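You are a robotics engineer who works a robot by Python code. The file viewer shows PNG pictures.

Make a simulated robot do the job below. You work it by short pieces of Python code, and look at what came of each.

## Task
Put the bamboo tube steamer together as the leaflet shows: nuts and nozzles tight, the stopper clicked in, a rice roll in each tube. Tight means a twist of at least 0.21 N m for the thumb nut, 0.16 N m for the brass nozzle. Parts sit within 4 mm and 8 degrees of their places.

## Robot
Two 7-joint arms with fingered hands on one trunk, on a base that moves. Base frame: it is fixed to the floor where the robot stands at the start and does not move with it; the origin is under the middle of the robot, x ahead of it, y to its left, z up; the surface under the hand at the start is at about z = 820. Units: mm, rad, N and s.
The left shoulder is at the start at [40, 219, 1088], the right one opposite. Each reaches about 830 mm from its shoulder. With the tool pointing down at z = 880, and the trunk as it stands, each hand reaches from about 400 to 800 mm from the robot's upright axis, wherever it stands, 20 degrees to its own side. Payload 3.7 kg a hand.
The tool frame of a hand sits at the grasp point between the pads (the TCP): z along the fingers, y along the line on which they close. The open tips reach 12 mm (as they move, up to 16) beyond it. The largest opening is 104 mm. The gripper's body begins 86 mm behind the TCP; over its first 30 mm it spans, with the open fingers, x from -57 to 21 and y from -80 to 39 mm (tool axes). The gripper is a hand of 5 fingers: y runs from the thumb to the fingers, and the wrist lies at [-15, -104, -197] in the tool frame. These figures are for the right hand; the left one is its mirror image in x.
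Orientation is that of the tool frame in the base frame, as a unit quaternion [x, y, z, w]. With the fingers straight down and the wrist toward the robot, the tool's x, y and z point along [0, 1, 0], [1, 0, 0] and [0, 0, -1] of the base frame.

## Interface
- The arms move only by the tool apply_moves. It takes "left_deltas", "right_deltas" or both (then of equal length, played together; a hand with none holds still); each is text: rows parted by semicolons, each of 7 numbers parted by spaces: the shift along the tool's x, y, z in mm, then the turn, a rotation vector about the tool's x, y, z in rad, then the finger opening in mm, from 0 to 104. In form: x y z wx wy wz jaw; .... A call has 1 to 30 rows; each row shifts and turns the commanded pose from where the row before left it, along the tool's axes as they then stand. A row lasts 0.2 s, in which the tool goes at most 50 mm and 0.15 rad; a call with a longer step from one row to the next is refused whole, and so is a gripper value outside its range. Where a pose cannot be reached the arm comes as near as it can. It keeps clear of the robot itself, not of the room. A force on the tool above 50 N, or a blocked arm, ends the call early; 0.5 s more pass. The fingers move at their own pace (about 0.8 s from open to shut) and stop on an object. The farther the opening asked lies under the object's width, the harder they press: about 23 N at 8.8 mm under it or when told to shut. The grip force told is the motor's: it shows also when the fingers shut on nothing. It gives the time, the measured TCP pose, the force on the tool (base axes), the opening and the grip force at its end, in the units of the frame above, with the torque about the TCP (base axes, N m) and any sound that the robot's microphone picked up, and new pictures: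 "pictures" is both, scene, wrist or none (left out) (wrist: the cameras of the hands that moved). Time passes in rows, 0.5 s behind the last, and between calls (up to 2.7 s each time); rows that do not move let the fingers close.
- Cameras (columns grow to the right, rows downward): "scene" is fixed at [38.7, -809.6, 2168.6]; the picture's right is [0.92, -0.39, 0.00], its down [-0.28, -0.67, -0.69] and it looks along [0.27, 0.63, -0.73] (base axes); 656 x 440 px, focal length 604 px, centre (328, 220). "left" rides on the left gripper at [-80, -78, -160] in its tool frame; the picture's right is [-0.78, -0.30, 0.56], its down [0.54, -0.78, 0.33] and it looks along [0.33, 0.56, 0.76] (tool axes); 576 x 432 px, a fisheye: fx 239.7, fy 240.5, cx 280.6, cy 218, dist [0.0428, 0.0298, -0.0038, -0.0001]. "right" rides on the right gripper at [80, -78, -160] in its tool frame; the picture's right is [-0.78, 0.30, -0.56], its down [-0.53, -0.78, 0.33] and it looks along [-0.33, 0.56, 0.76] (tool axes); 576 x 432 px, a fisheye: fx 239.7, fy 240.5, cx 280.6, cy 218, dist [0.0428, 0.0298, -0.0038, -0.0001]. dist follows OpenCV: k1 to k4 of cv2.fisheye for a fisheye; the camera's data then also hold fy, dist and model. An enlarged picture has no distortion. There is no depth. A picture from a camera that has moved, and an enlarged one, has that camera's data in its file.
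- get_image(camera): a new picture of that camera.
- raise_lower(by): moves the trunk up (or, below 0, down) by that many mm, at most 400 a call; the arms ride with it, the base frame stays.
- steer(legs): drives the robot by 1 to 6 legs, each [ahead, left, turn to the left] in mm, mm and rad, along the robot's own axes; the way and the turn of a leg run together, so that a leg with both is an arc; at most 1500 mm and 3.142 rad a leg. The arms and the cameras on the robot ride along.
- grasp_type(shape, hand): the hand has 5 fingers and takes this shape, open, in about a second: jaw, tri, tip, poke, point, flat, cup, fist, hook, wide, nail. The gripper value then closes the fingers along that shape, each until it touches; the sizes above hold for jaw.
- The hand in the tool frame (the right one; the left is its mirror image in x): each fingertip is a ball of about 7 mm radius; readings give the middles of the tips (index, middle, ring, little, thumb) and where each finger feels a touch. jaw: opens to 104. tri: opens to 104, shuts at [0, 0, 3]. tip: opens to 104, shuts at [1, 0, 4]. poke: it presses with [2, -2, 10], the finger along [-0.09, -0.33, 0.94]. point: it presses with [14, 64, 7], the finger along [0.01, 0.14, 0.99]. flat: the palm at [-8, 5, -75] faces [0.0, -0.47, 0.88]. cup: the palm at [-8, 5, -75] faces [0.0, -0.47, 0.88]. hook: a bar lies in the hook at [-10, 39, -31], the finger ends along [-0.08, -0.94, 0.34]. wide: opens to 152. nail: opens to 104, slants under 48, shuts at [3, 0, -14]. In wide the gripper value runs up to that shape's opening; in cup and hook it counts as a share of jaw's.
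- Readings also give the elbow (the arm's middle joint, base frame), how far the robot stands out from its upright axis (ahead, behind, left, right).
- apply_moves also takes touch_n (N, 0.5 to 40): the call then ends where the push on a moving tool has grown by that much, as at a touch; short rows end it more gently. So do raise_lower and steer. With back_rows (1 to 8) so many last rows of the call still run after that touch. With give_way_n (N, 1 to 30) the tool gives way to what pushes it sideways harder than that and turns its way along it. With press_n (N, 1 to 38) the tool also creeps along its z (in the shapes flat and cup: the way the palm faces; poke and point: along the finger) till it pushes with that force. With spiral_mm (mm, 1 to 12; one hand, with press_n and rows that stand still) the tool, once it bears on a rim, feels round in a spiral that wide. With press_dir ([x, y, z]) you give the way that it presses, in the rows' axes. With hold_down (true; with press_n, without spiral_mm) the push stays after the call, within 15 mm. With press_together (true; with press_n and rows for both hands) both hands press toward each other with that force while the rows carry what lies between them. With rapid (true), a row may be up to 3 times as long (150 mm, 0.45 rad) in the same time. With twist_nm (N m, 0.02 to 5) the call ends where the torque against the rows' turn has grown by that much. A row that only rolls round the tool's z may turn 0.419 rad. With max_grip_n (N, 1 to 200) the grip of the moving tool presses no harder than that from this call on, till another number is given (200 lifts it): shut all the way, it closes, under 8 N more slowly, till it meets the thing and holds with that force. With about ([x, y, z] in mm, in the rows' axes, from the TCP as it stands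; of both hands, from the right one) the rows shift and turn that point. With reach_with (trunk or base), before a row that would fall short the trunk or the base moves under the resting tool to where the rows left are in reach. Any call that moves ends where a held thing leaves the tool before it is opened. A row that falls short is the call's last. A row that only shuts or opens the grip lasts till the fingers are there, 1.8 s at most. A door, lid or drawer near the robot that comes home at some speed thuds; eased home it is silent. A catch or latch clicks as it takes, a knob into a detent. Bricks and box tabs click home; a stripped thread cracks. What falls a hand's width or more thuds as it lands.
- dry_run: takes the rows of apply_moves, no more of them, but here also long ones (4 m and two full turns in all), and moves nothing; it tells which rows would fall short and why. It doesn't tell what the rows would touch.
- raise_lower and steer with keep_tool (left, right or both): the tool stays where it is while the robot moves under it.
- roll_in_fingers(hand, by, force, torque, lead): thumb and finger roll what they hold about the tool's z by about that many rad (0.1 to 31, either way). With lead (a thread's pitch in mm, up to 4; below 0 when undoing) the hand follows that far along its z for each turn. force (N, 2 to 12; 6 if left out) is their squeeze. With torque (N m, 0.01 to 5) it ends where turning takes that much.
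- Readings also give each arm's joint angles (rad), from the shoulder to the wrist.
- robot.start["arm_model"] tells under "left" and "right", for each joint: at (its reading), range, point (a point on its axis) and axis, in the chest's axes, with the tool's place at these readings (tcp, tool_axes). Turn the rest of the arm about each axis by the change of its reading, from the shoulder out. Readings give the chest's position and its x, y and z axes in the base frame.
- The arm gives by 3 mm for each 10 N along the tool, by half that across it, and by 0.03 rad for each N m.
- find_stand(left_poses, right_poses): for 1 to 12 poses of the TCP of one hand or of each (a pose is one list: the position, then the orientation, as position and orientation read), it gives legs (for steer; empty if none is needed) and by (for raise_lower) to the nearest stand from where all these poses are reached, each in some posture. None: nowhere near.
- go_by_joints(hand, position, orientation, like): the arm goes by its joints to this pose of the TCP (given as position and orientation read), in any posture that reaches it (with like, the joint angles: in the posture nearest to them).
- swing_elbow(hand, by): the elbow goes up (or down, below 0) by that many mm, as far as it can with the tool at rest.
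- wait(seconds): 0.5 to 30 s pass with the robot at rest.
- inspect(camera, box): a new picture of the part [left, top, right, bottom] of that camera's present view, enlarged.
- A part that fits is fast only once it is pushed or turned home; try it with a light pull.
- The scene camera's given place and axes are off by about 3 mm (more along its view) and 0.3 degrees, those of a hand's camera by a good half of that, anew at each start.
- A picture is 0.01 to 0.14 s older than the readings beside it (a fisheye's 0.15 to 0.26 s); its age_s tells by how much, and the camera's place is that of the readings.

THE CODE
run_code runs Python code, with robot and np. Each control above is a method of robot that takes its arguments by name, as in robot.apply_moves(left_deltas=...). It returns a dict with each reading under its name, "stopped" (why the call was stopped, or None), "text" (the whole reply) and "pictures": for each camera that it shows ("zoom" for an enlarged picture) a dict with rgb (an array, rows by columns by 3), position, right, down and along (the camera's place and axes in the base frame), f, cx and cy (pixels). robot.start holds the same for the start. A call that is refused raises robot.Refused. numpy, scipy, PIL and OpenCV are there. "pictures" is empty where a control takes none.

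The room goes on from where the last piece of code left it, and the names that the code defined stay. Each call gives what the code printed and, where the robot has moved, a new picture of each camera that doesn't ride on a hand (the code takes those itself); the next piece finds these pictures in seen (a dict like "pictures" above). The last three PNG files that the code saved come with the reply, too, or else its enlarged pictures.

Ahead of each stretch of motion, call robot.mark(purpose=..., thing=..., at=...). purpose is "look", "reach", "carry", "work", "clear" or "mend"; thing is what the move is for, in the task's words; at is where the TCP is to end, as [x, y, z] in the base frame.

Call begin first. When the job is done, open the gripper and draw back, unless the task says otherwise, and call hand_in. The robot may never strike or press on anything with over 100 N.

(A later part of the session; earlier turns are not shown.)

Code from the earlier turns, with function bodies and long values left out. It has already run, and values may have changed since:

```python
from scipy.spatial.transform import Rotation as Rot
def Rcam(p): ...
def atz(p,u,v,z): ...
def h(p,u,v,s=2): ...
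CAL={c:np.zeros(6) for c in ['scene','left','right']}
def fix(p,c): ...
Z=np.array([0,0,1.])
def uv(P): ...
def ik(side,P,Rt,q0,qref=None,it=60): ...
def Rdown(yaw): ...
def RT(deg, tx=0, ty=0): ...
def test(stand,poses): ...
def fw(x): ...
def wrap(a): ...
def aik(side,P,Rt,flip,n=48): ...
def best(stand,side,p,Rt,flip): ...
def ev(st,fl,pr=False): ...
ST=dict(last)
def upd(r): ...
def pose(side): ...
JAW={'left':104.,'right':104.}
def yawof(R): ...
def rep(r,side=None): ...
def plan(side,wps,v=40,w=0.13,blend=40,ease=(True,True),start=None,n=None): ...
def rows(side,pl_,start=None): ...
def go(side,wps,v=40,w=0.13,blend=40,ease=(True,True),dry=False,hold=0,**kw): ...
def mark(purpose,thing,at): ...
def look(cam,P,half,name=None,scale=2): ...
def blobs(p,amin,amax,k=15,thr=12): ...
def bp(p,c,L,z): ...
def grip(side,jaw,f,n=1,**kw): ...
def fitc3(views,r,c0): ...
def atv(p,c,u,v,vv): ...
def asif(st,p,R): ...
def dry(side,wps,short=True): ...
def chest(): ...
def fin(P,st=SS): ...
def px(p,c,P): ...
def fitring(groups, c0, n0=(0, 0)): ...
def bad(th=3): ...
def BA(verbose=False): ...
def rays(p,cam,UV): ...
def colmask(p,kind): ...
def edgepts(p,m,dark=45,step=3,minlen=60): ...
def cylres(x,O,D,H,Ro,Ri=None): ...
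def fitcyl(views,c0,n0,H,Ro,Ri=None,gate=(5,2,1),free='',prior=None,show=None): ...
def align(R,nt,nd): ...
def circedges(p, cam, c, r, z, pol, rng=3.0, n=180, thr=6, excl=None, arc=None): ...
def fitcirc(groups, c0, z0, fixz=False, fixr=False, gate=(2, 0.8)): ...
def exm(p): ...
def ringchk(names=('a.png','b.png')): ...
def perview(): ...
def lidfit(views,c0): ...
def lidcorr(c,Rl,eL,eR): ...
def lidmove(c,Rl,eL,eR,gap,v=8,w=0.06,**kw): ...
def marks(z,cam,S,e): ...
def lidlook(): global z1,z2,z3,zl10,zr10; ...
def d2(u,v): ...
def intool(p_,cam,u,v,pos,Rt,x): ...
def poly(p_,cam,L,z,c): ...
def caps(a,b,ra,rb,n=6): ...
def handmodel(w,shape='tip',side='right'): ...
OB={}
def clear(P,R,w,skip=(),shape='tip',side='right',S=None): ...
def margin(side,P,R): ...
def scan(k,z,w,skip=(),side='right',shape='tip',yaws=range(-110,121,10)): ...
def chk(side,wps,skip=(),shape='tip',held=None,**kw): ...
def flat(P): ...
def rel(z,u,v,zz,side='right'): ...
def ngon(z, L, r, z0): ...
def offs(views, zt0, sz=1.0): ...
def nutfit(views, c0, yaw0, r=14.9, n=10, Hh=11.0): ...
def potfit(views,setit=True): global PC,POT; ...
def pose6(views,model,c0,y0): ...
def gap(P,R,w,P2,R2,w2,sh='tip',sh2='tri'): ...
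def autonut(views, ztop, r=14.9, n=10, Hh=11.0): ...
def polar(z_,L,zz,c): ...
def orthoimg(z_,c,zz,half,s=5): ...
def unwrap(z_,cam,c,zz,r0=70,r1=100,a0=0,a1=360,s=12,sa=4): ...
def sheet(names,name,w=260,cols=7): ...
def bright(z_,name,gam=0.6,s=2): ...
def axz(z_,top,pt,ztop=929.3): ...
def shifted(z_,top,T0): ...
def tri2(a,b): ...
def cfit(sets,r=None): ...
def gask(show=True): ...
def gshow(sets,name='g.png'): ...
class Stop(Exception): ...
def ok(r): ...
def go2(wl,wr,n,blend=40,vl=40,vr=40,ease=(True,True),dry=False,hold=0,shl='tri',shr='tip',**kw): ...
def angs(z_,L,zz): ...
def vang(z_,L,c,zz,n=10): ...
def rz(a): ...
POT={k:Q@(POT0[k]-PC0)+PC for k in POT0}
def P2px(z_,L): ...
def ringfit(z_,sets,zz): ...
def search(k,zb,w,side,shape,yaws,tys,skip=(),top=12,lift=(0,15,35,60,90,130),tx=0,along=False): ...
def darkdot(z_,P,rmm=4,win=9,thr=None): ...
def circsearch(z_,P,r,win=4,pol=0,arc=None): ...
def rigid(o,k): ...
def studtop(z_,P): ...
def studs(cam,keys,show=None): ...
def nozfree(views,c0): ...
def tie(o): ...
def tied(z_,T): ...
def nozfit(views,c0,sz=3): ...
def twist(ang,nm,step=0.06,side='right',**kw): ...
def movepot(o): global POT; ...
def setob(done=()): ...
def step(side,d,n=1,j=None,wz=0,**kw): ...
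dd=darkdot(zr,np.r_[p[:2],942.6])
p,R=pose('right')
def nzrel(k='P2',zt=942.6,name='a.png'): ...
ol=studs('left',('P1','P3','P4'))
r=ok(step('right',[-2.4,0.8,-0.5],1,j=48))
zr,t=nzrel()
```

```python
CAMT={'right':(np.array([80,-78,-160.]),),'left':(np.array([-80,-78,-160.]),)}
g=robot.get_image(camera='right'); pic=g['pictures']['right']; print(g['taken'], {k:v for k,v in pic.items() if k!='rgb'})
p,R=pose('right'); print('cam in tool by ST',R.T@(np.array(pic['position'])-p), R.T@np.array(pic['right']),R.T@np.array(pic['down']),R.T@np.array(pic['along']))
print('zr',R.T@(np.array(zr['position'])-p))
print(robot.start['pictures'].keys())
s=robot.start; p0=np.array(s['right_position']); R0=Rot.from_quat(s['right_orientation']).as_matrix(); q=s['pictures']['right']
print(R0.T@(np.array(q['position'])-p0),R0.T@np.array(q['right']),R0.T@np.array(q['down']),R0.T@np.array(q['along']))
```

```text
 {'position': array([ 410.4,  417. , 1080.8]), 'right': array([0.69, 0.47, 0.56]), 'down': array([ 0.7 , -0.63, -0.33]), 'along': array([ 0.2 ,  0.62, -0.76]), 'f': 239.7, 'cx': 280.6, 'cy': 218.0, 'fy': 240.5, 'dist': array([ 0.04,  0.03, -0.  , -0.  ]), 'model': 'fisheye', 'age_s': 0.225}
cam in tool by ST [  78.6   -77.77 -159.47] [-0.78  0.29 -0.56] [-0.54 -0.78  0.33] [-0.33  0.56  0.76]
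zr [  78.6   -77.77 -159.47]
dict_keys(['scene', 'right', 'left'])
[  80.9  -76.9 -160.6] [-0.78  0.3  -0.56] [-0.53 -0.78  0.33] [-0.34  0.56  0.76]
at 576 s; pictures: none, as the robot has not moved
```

```python
r=robot.wait(seconds=0.5); rep(r,'right'); print(r['right_position'],r['right_orientation'])
np.set_printoptions(precision=4,suppress=True)
pic=robot.get_image(camera='right')['pictures']['right']; p,R=pose('right')
print(R.T@(np.array(pic['position'])-p), R.T@Rcam(pic))
pl=robot.get_image(camera='left')['pictures']['left']; p2,R2=pose('left')
print(R2.T@(np.array(pl['position'])-p2), R2.T@Rcam(pl))
print(R0.T@Rcam(q)); print(CAL)
np.set_printoptions(precision=2,suppress=True)
```

```text
t 576.9 stopped: None
  right uvz [588.09 367.42 921.3 ] yaw 87.8 zax [ 0. -0. -1.] F [ 0.26 -0.18  0.2 ] T [ 0.03 -0.03  0.03] w 49.1 g 0.0
    q [1.442, 0.253, -1.744, 1.716, 1.354, -0.744, 0.091] elbow [ 581.  -26. 1174.]
     right_mean force [0.02, 0.24, -0.11]
[469.4, 510.4, 921.3] [-0.115, 0.993, -0.001, 0.001]
[  78.677   -77.6536 -159.4667] [[-0.7756 -0.5351 -0.3348]
 [ 0.2949 -0.7761  0.5574]
 [-0.5581  0.3336  0.7597]]
[ -81.083   -77.2249 -158.6312] [[-0.7773  0.5332  0.334 ]
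 [-0.2946 -0.7775  0.5556]
 [ 0.5559  0.3335  0.7614]]
[[-0.7759 -0.5344 -0.3353]
 [ 0.2957 -0.7775  0.555 ]
 [-0.5573  0.3315  0.7613]]
{'scene': array([-2.9631, -1.9009,  5.9565, -0.0044, -0.0005, -0.0054]), 'left': array([ 0.0705,  0.4501, -1.638 , -0.0024, -0.0008, -0.002 ]), 'right': array([ 0.1376,  1.7756,  0.6291, -0.0002,  0.0015, -0.0043])}
at 577 s; pictures: scene
```

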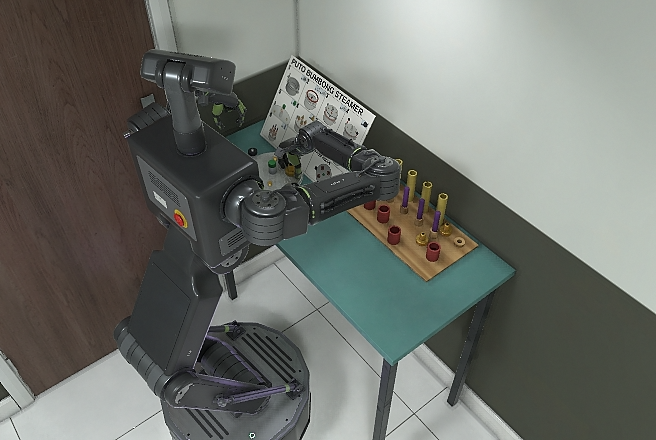

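```python
M=np.array([[-0.7763,-0.5342,-0.3347],[0.2951,-0.7770,0.5560],[-0.5571,0.3329,0.7608]]); u_,_,v_=np.linalg.svd(M); MR=u_@v_; MP=np.array([80,-78,-160.])
def toolof(pic):
    # tool pose that belongs to a (non-enlarged) picture of the right camera
    R=Rcam(pic)@MR.T; return np.array(pic['position'],float)-R@MP,R
def camtool():
    return toolof(robot.get_image(camera='right')['pictures']['right'])
def nzrel(zt=942.6,name='a.png',half=45):
    p,R=camtool(); ps,_=pose('right'); dz=(p[2]-ps[2])/2
    z_=look('right',np.r_[p[:2],zt-12],half,name); dd=darkdot(z_,np.r_[p[:2],zt],win=14)
    P=atz(fix(z_,'right'),*h(z_,*dd)[1:],zt+dz); P2=np.r_[P[:2],p[2]-3.5]; t=R.T@(P2-p); print('   nozzle axis world',uv(P),'tool',t.round(2),'camTCP',uv(p)); return z_,t
zr,t=nzrel()
```

```text
nozzle axis world [591.67 368.97 942.42] tool [-2.14  1.04  3.5 ] camTCP [589.49 368.02 920.94]
at 577 s; pictures: a.png
```

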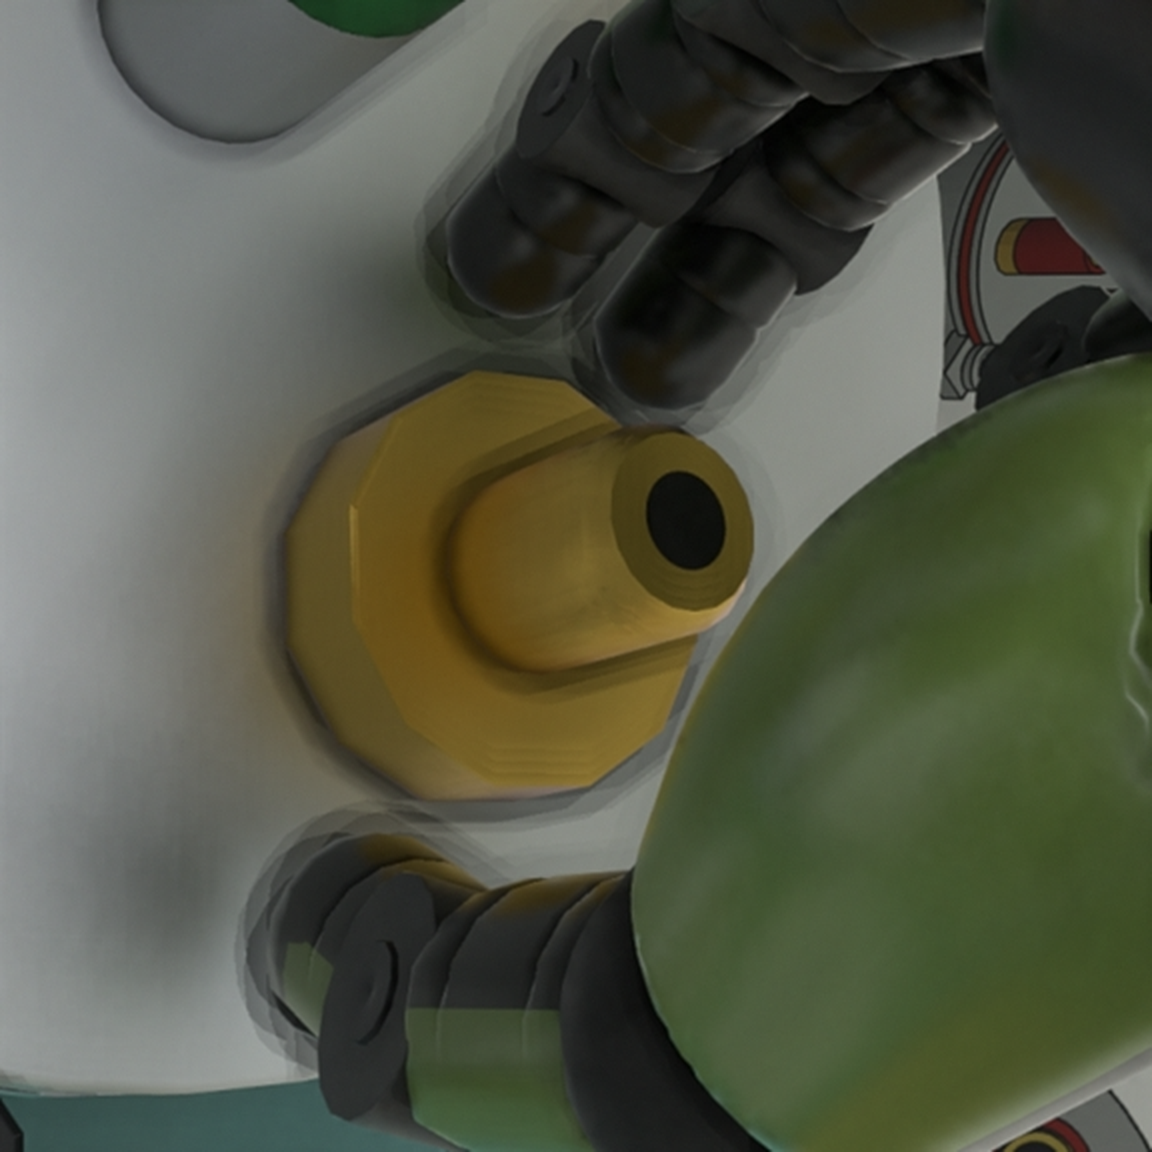

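```python
def closeturn(ang,nm,f=10,j=12,d=(0,0,0),stp=0.09,j0=38):
    rw=['%.2f %.2f %.2f 0 0 0 %g'%(*d,j0),'0 0 0 0 0 0.01 %g'%j,'0 0 0 0 0 0.03 %g'%j,'0 0 0 0 0 0.06 %g'%j]
    n=int(np.ceil((ang-0.1)/stp)); rw+=['0 0 0 0 0 %.4f %g'%((ang-0.1)/n,j)]*n
    r=robot.apply_moves(right_deltas=';'.join(rw),max_grip_n=f,twist_nm=nm); JAW['right']=j; rep(r,'right'); print('    tips',r['right_fingertips'],r.get('sound')); return r
r=closeturn(0.9,0.2,d=(-1.2,0.5,0.3))
zr,t=nzrel(); zl=look('left',POT['P2']+Z*12,45,'b.png')
```

```text
t 579.9 stopped: None
  > right joints allow a turn about the tool's z of: [1.92, -2.793]
  right uvz [590.53 367.27 920.4 ] yaw 36.2 zax [ 0.  0. -1.] F [-1.36 -1.18  0.9 ] T [ 0.01 -0.    0.03] w 26.8 g 9.7
    q [1.328, 0.147, -1.677, 1.878, 0.674, -1.316, 1.328] elbow [ 579.    6. 1142.]
     right_touch [[8.4, 16.7, 4.2], [-4.3, 16.6, 9.4], None, None, [0.1, -16.3, 1.6]]
    tips [[8.9, 19.4, 3.4], [-9.2, 20.2, 2.7], [-25.3, -4.7, -64.4], [-36.8, -4.9, -71.1], [0.4, -19.6, 2.8]] None
   nozzle axis world [590.81 368.33 942.39] tool [0.63 0.72 3.5 ] camTCP [590.6  367.4  919.98]
at 580 s; pictures: scene, a.png, b.png
```

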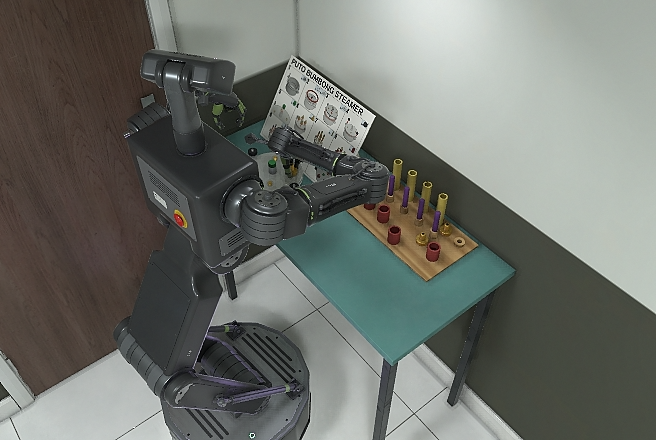

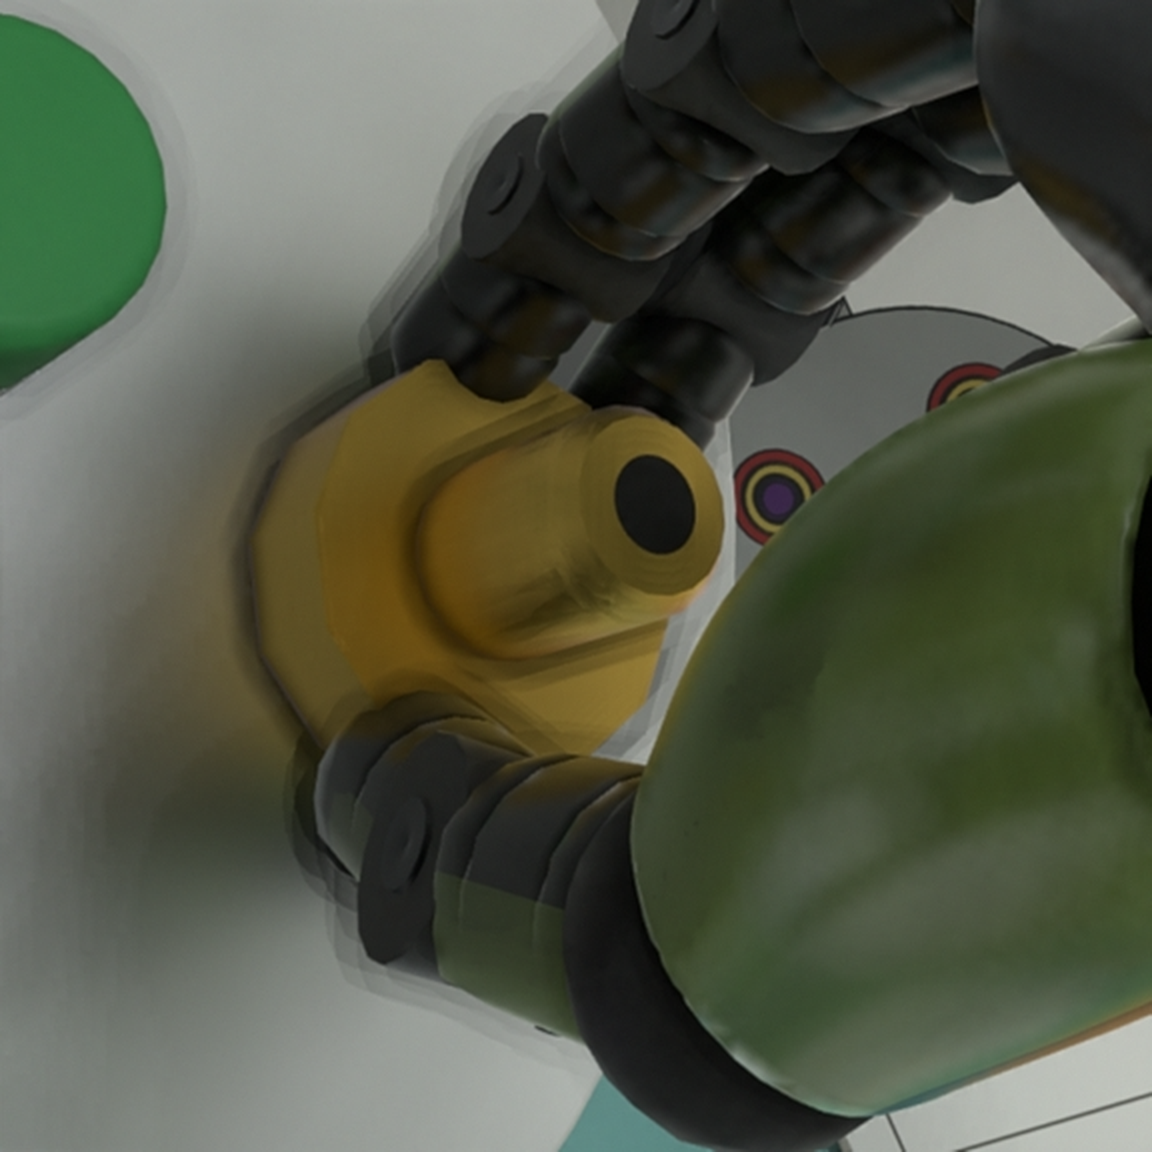

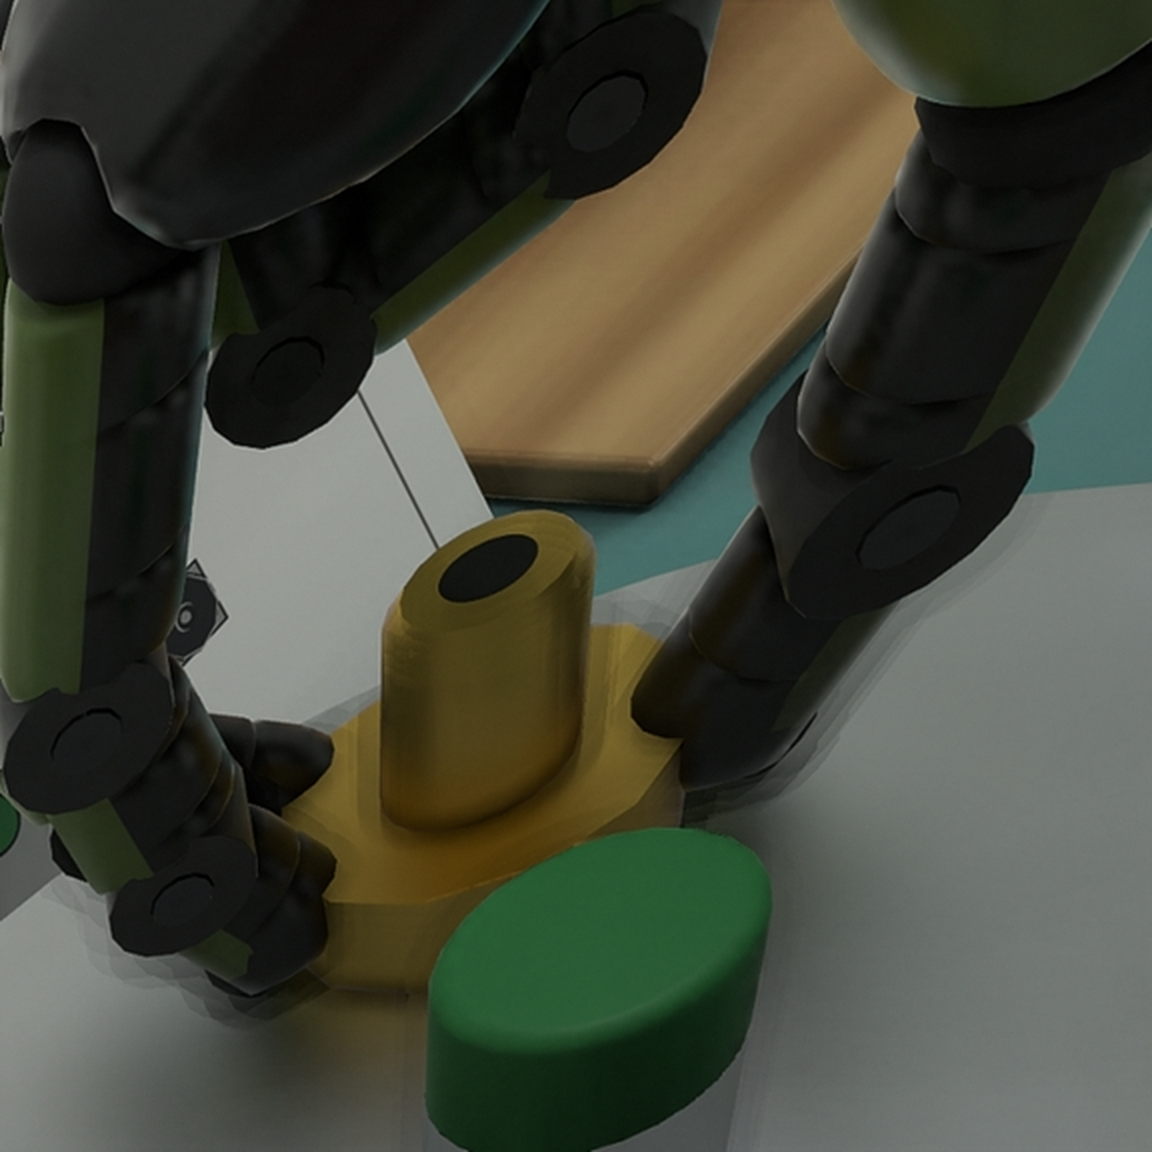

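```python
p,R=pose('right'); OBk=OB['P2']; OB['P2']=[OBk[1]]
for y in (20,5,-5,-10): print(y,clear(p,RT(y),30,('pot',),'tri'),clear(p,RT(y),46,('pot',),'tri'))
OB['P2']=OBk
r=twist(0.72,0.18,step=0.08); print(r['right_fingertips'])
zr,t=nzrel(); zl=look('left',POT['P2']+Z*12,45,'b.png')
```

```text
20 (np.float64(6.499074344849436), 'P2') (np.float64(14.49834665889291), 'P2')
5 (np.float64(6.578490733122237), 'P2') (np.float64(14.578087012181921), 'P2')
-5 (np.float64(6.617542624374032), 'P2') (np.float64(13.762817774445796), 'stop')
-10 (np.float64(6.632446599307787), 'P2') (np.float64(10.741218037793544), 'stop')
t 582.0 stopped: None
  > right joints allow a turn about the tool's z of: [1.222, -3.665]
  right uvz [589.94 367.01 920.3 ] yaw -4.5 zax [ 0.   -0.01 -1.  ] F [-0.69 -1.37  0.  ] T [ 0.06 -0.01  0.18] w 26.3 g 10.1
    q [1.248, -0.077, -1.623, 1.719, 0.637, -1.838, 1.895] elbow [ 561.   77. 1119.]
     right_touch [[7.6, 16.9, 4.0], [-4.9, 17.1, 7.7], None, None, [-1.1, -16.4, 2.2]]
[[8.9, 19.4, 3.4], [-7.7, 20.1, 2.2], [-24.5, -3.5, -64.8], [-36.8, -4.9, -71.1], [-1.9, -18.7, 1.7]]
   nozzle axis world [592.07 368.27 942.87] tool [1.12 0.89 3.5 ] camTCP [591.08 367.24 920.85]
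at 582 s; pictures: scene, a.png, b.png
```

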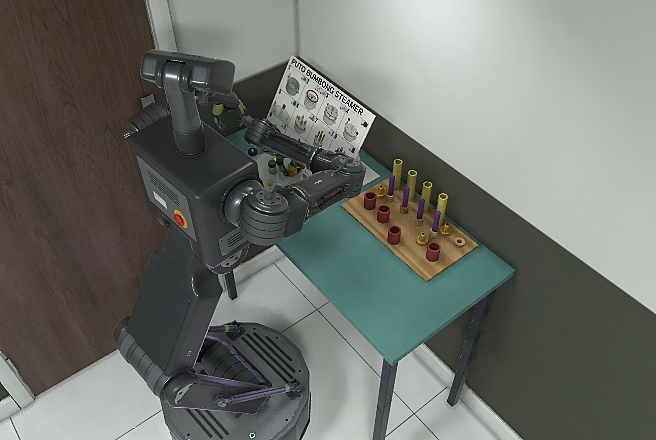

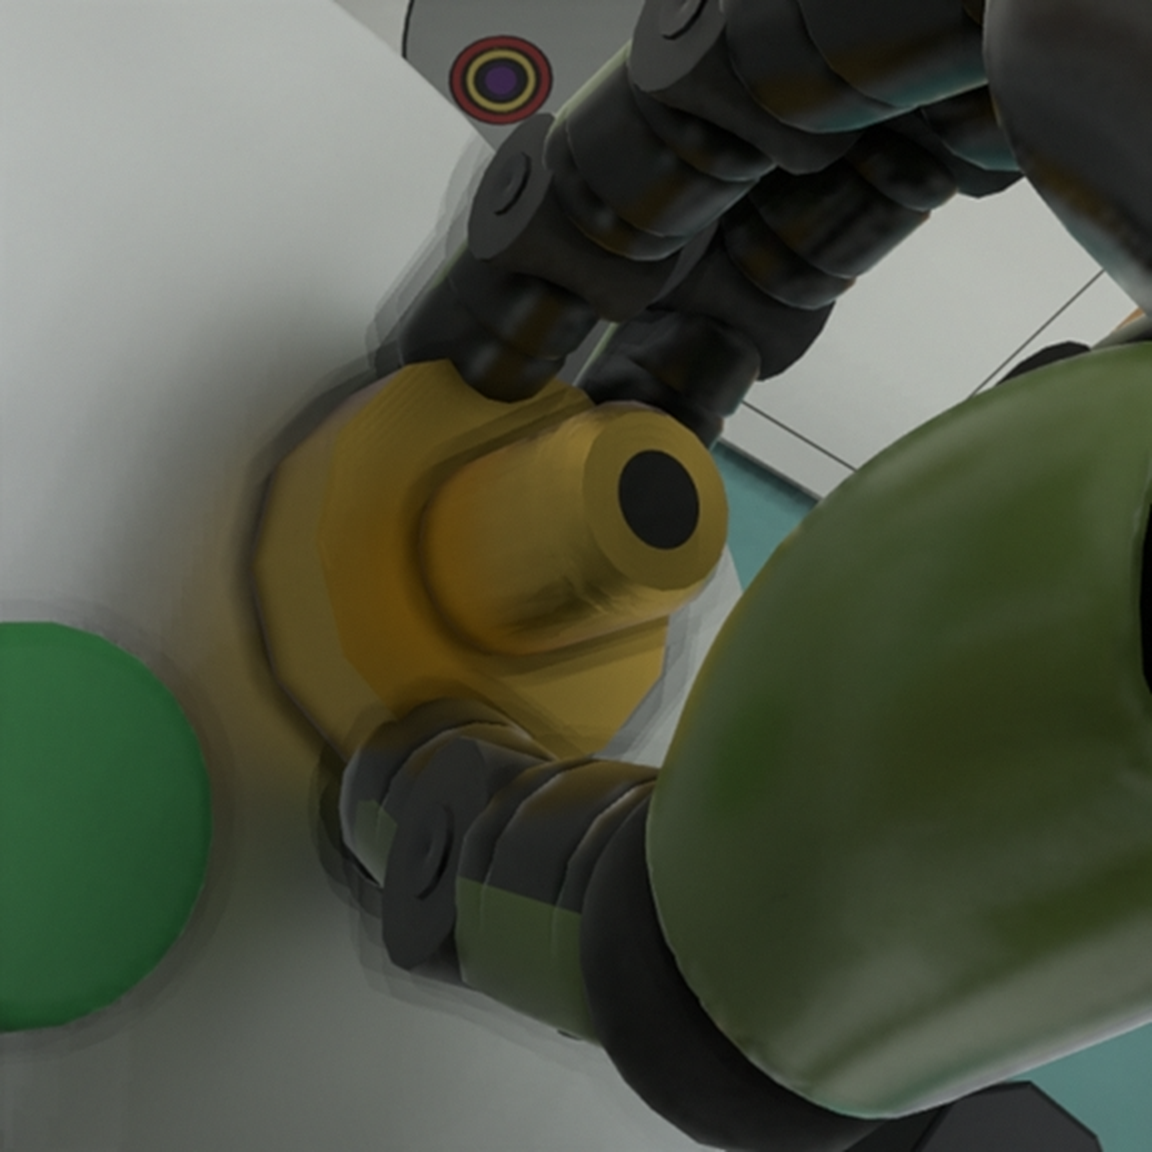

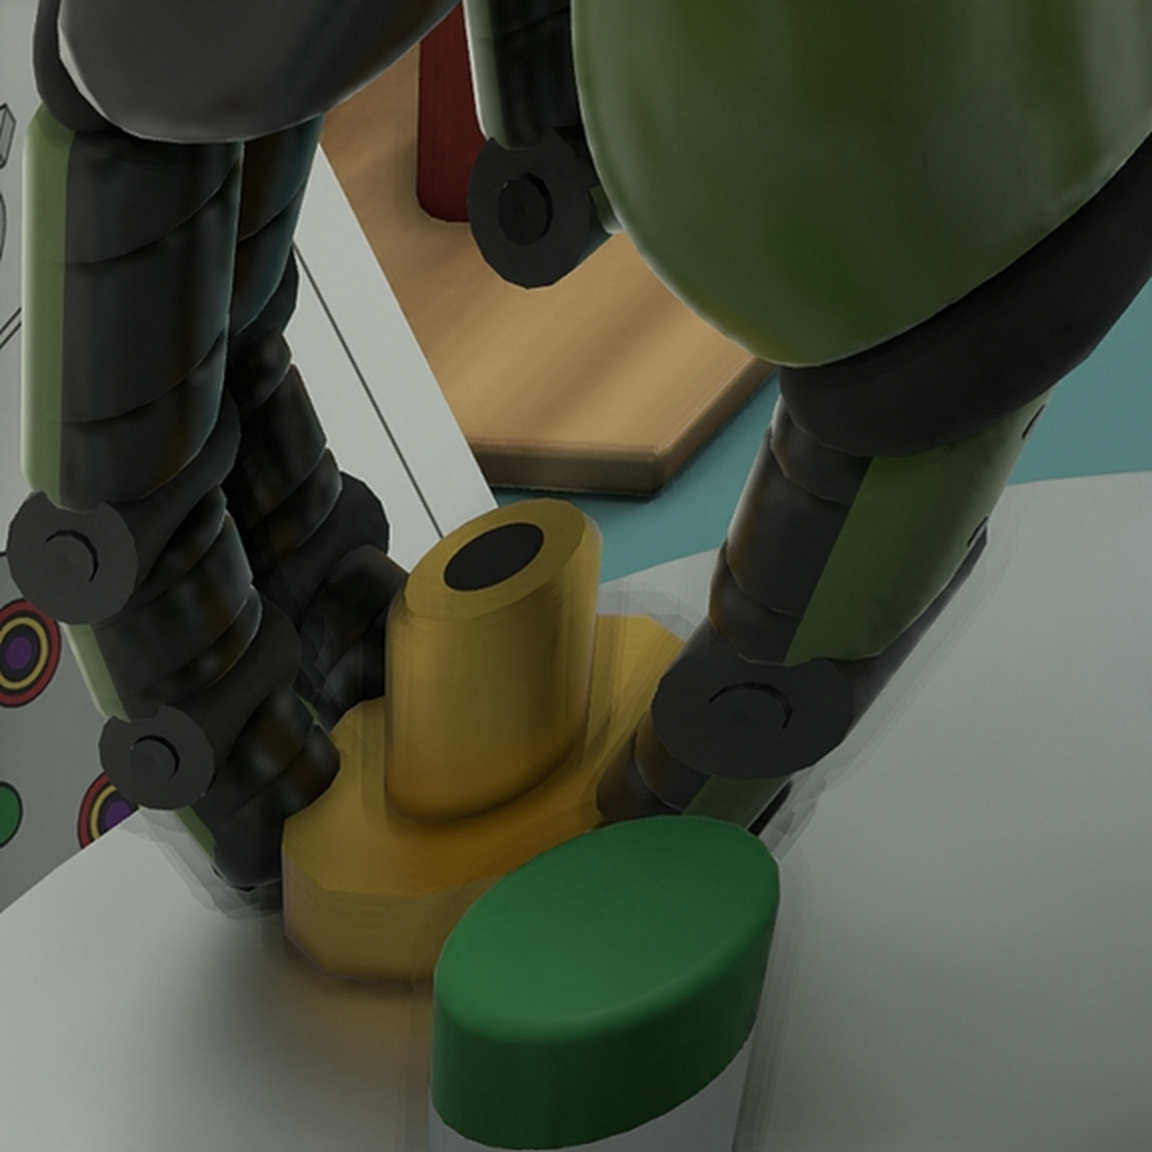

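```python
def tq(n=3):
    T=[ST['right_wrist_torque'][2]]
    for i in range(n): r=robot.wait(seconds=0.5); upd(r); T.append(r['right_wrist_torque'][2])
    print('   twist',T,'mean %.3f'%np.mean(T),'F',r['right_ft_force'],'touch',r.get('right_touch')); return np.mean(T)
r=twist(0.22,0.1,step=0.06); print(r['right_fingertips']); tq(3)
zr,t=nzrel(); zl=look('left',POT['P2']+Z*12,45,'b.png')
```

```text
t 583.1 stopped: None
  > right joints allow a turn about the tool's z of: [0.873, -3.84]
  right uvz [590.18 369.75 920.2 ] yaw -16.9 zax [-0. -0. -1.] F [0.44 2.37 0.8 ] T [ 0.01 -0.02  0.23] w 26.2 g 9.7
    q [1.208, -0.145, -1.581, 1.625, 0.641, -1.965, 2.028] elbow [ 553.   99. 1109.]
     right_touch [[8.1, 16.7, 4.7], [-4.5, 17.8, 10.1], None, None, [0.9, -17.9, 2.4]]
[[8.8, 18.0, 4.7], [-8.7, 20.8, 4.1], [-24.5, -3.5, -64.8], [-36.8, -4.9, -71.1], [1.0, -20.3, 3.7]]
   twist [0.23, 0.23, 0.16, 0.15] mean 0.193 F [-0.2, 3.8, 0.8] touch [[7.7, 16.7, 4.4], [-5.6, 18.2, 9.4], None, None, [1.0, -17.1, 3.0]]
   nozzle axis world [591.03 368.14 941.89] tool [ 0.61 -0.01  3.5 ] camTCP [590.85 367.57 918.89]
at 585 s; pictures: scene, a.png, b.png
```

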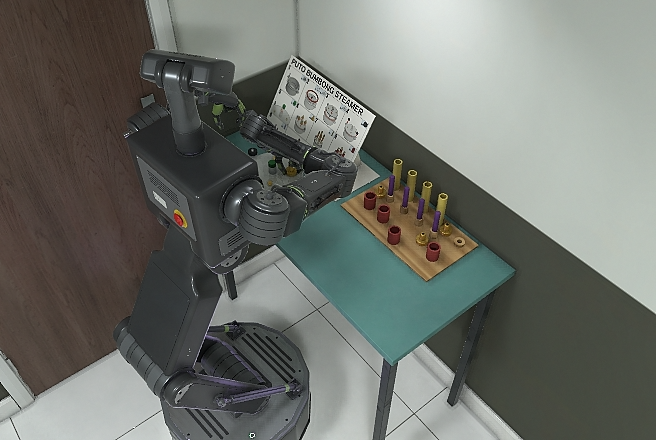

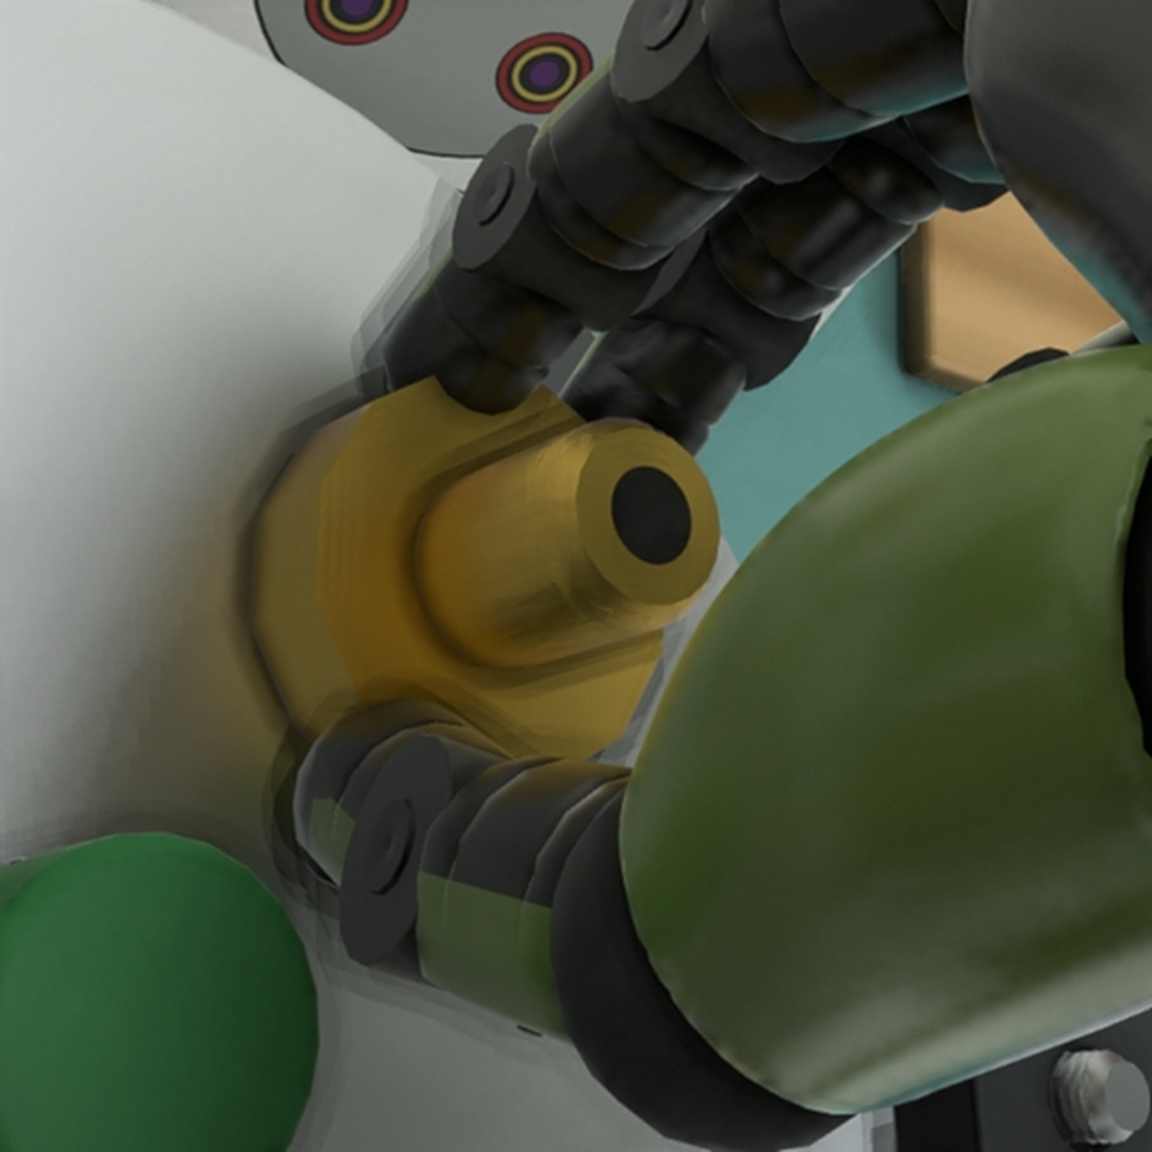

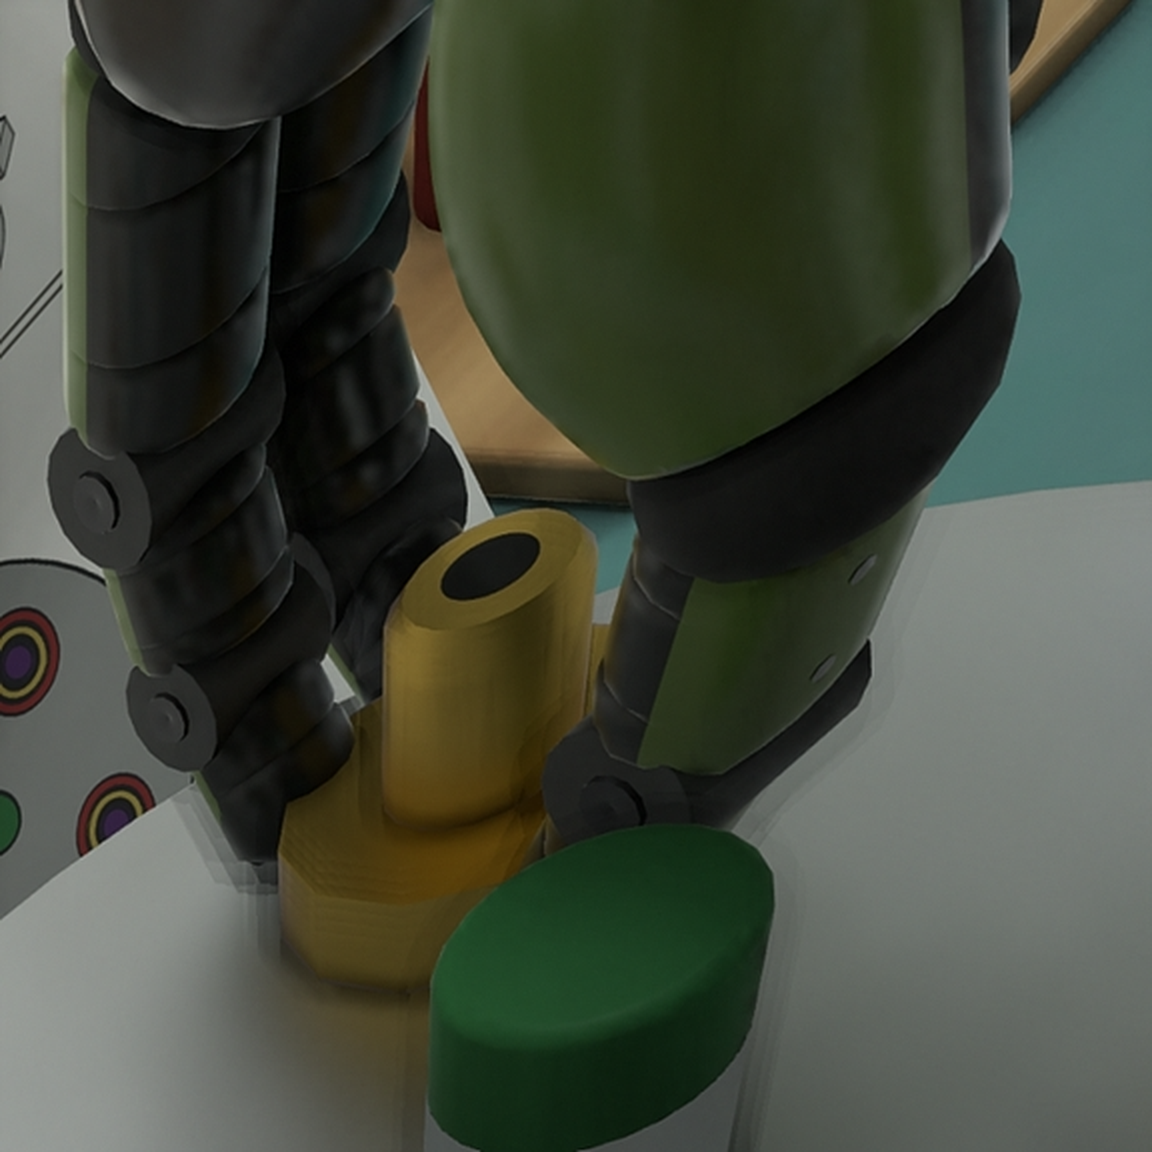

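```python
zl0=look('left',POT['P2']+Z*2,26,'b.png')
p,R=pose('right')
r=ok(step('right',[0,0,0],1,j=44))
r=robot.apply_moves(right_deltas='0 0 0 0 0 -0.1 47;0 0 0 0 0 -0.2 48;0 0 0 0 0 -0.25 48;0 0 0 0 0 -0.2 48;0 0 0 0 0 -0.1 48;0 0 0 0 0 0 48'); JAW['right']=48; ok(rep(r,'right'))
```

```text
t 586.0 stopped: None
  > right joints allow a turn about the tool's z of: [0.873, -3.84]
  right uvz [590.46 368.12 920.1 ] yaw -17.2 zax [-0.   -0.01 -1.  ] F [-0.49  0.86  0.3 ] T [ 0.01 -0.01 -0.02] w 44.8 g 0.0
    q [1.208, -0.145, -1.581, 1.621, 0.642, -1.969, 2.03] elbow [ 553.   99. 1109.]
     right_mean force [-0.21, 0.92, 0.12]
t 587.4 stopped: None
  > right joints allow a turn about the tool's z of: [1.745, -2.967]
  right uvz [590.19 368.29 920.  ] yaw 31.6 zax [ 0. -0. -1.] F [-0.33  0.3  -0.4 ] T [0.   0.   0.02] w 48.2 g 0.0
    q [1.321, 0.122, -1.679, 1.873, 0.653, -1.382, 1.407] elbow [ 578.   13. 1141.]
at 587 s; pictures: scene, b.png
```

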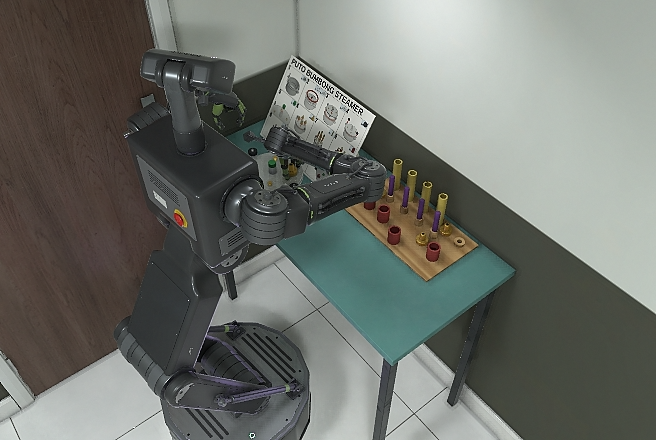

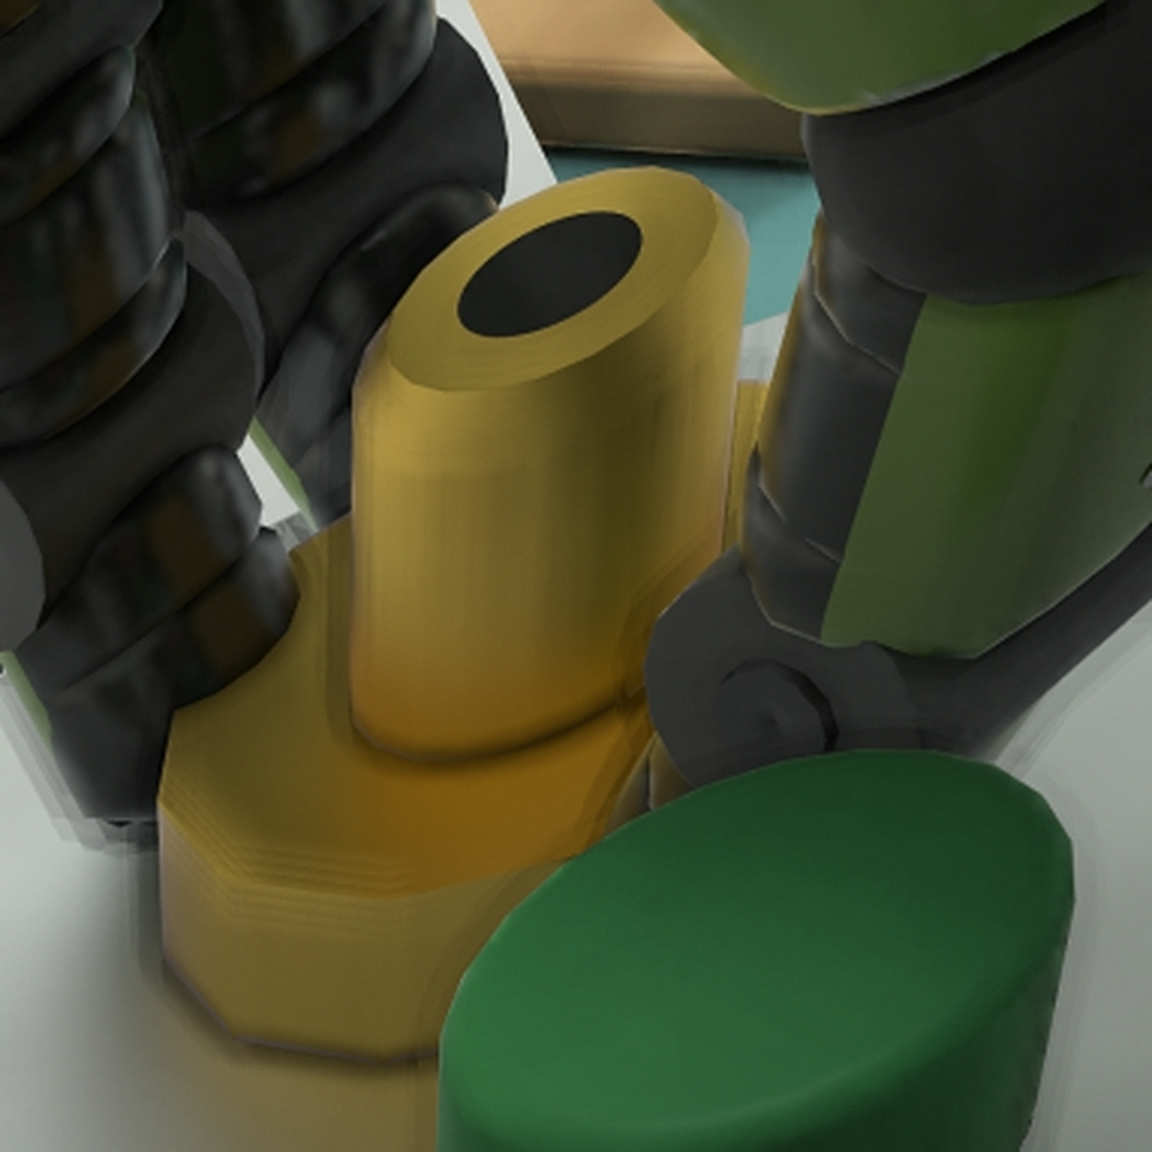

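```python
zr,t=nzrel(); zl1=look('left',POT['P2']+Z*2,26,'b.png')
```

```text
nozzle axis world [590.91 367.74 941.8 ] tool [1.18 0.57 3.5 ] camTCP [591.03 366.44 918.4 ]
at 587 s; pictures: a.png, b.png
```

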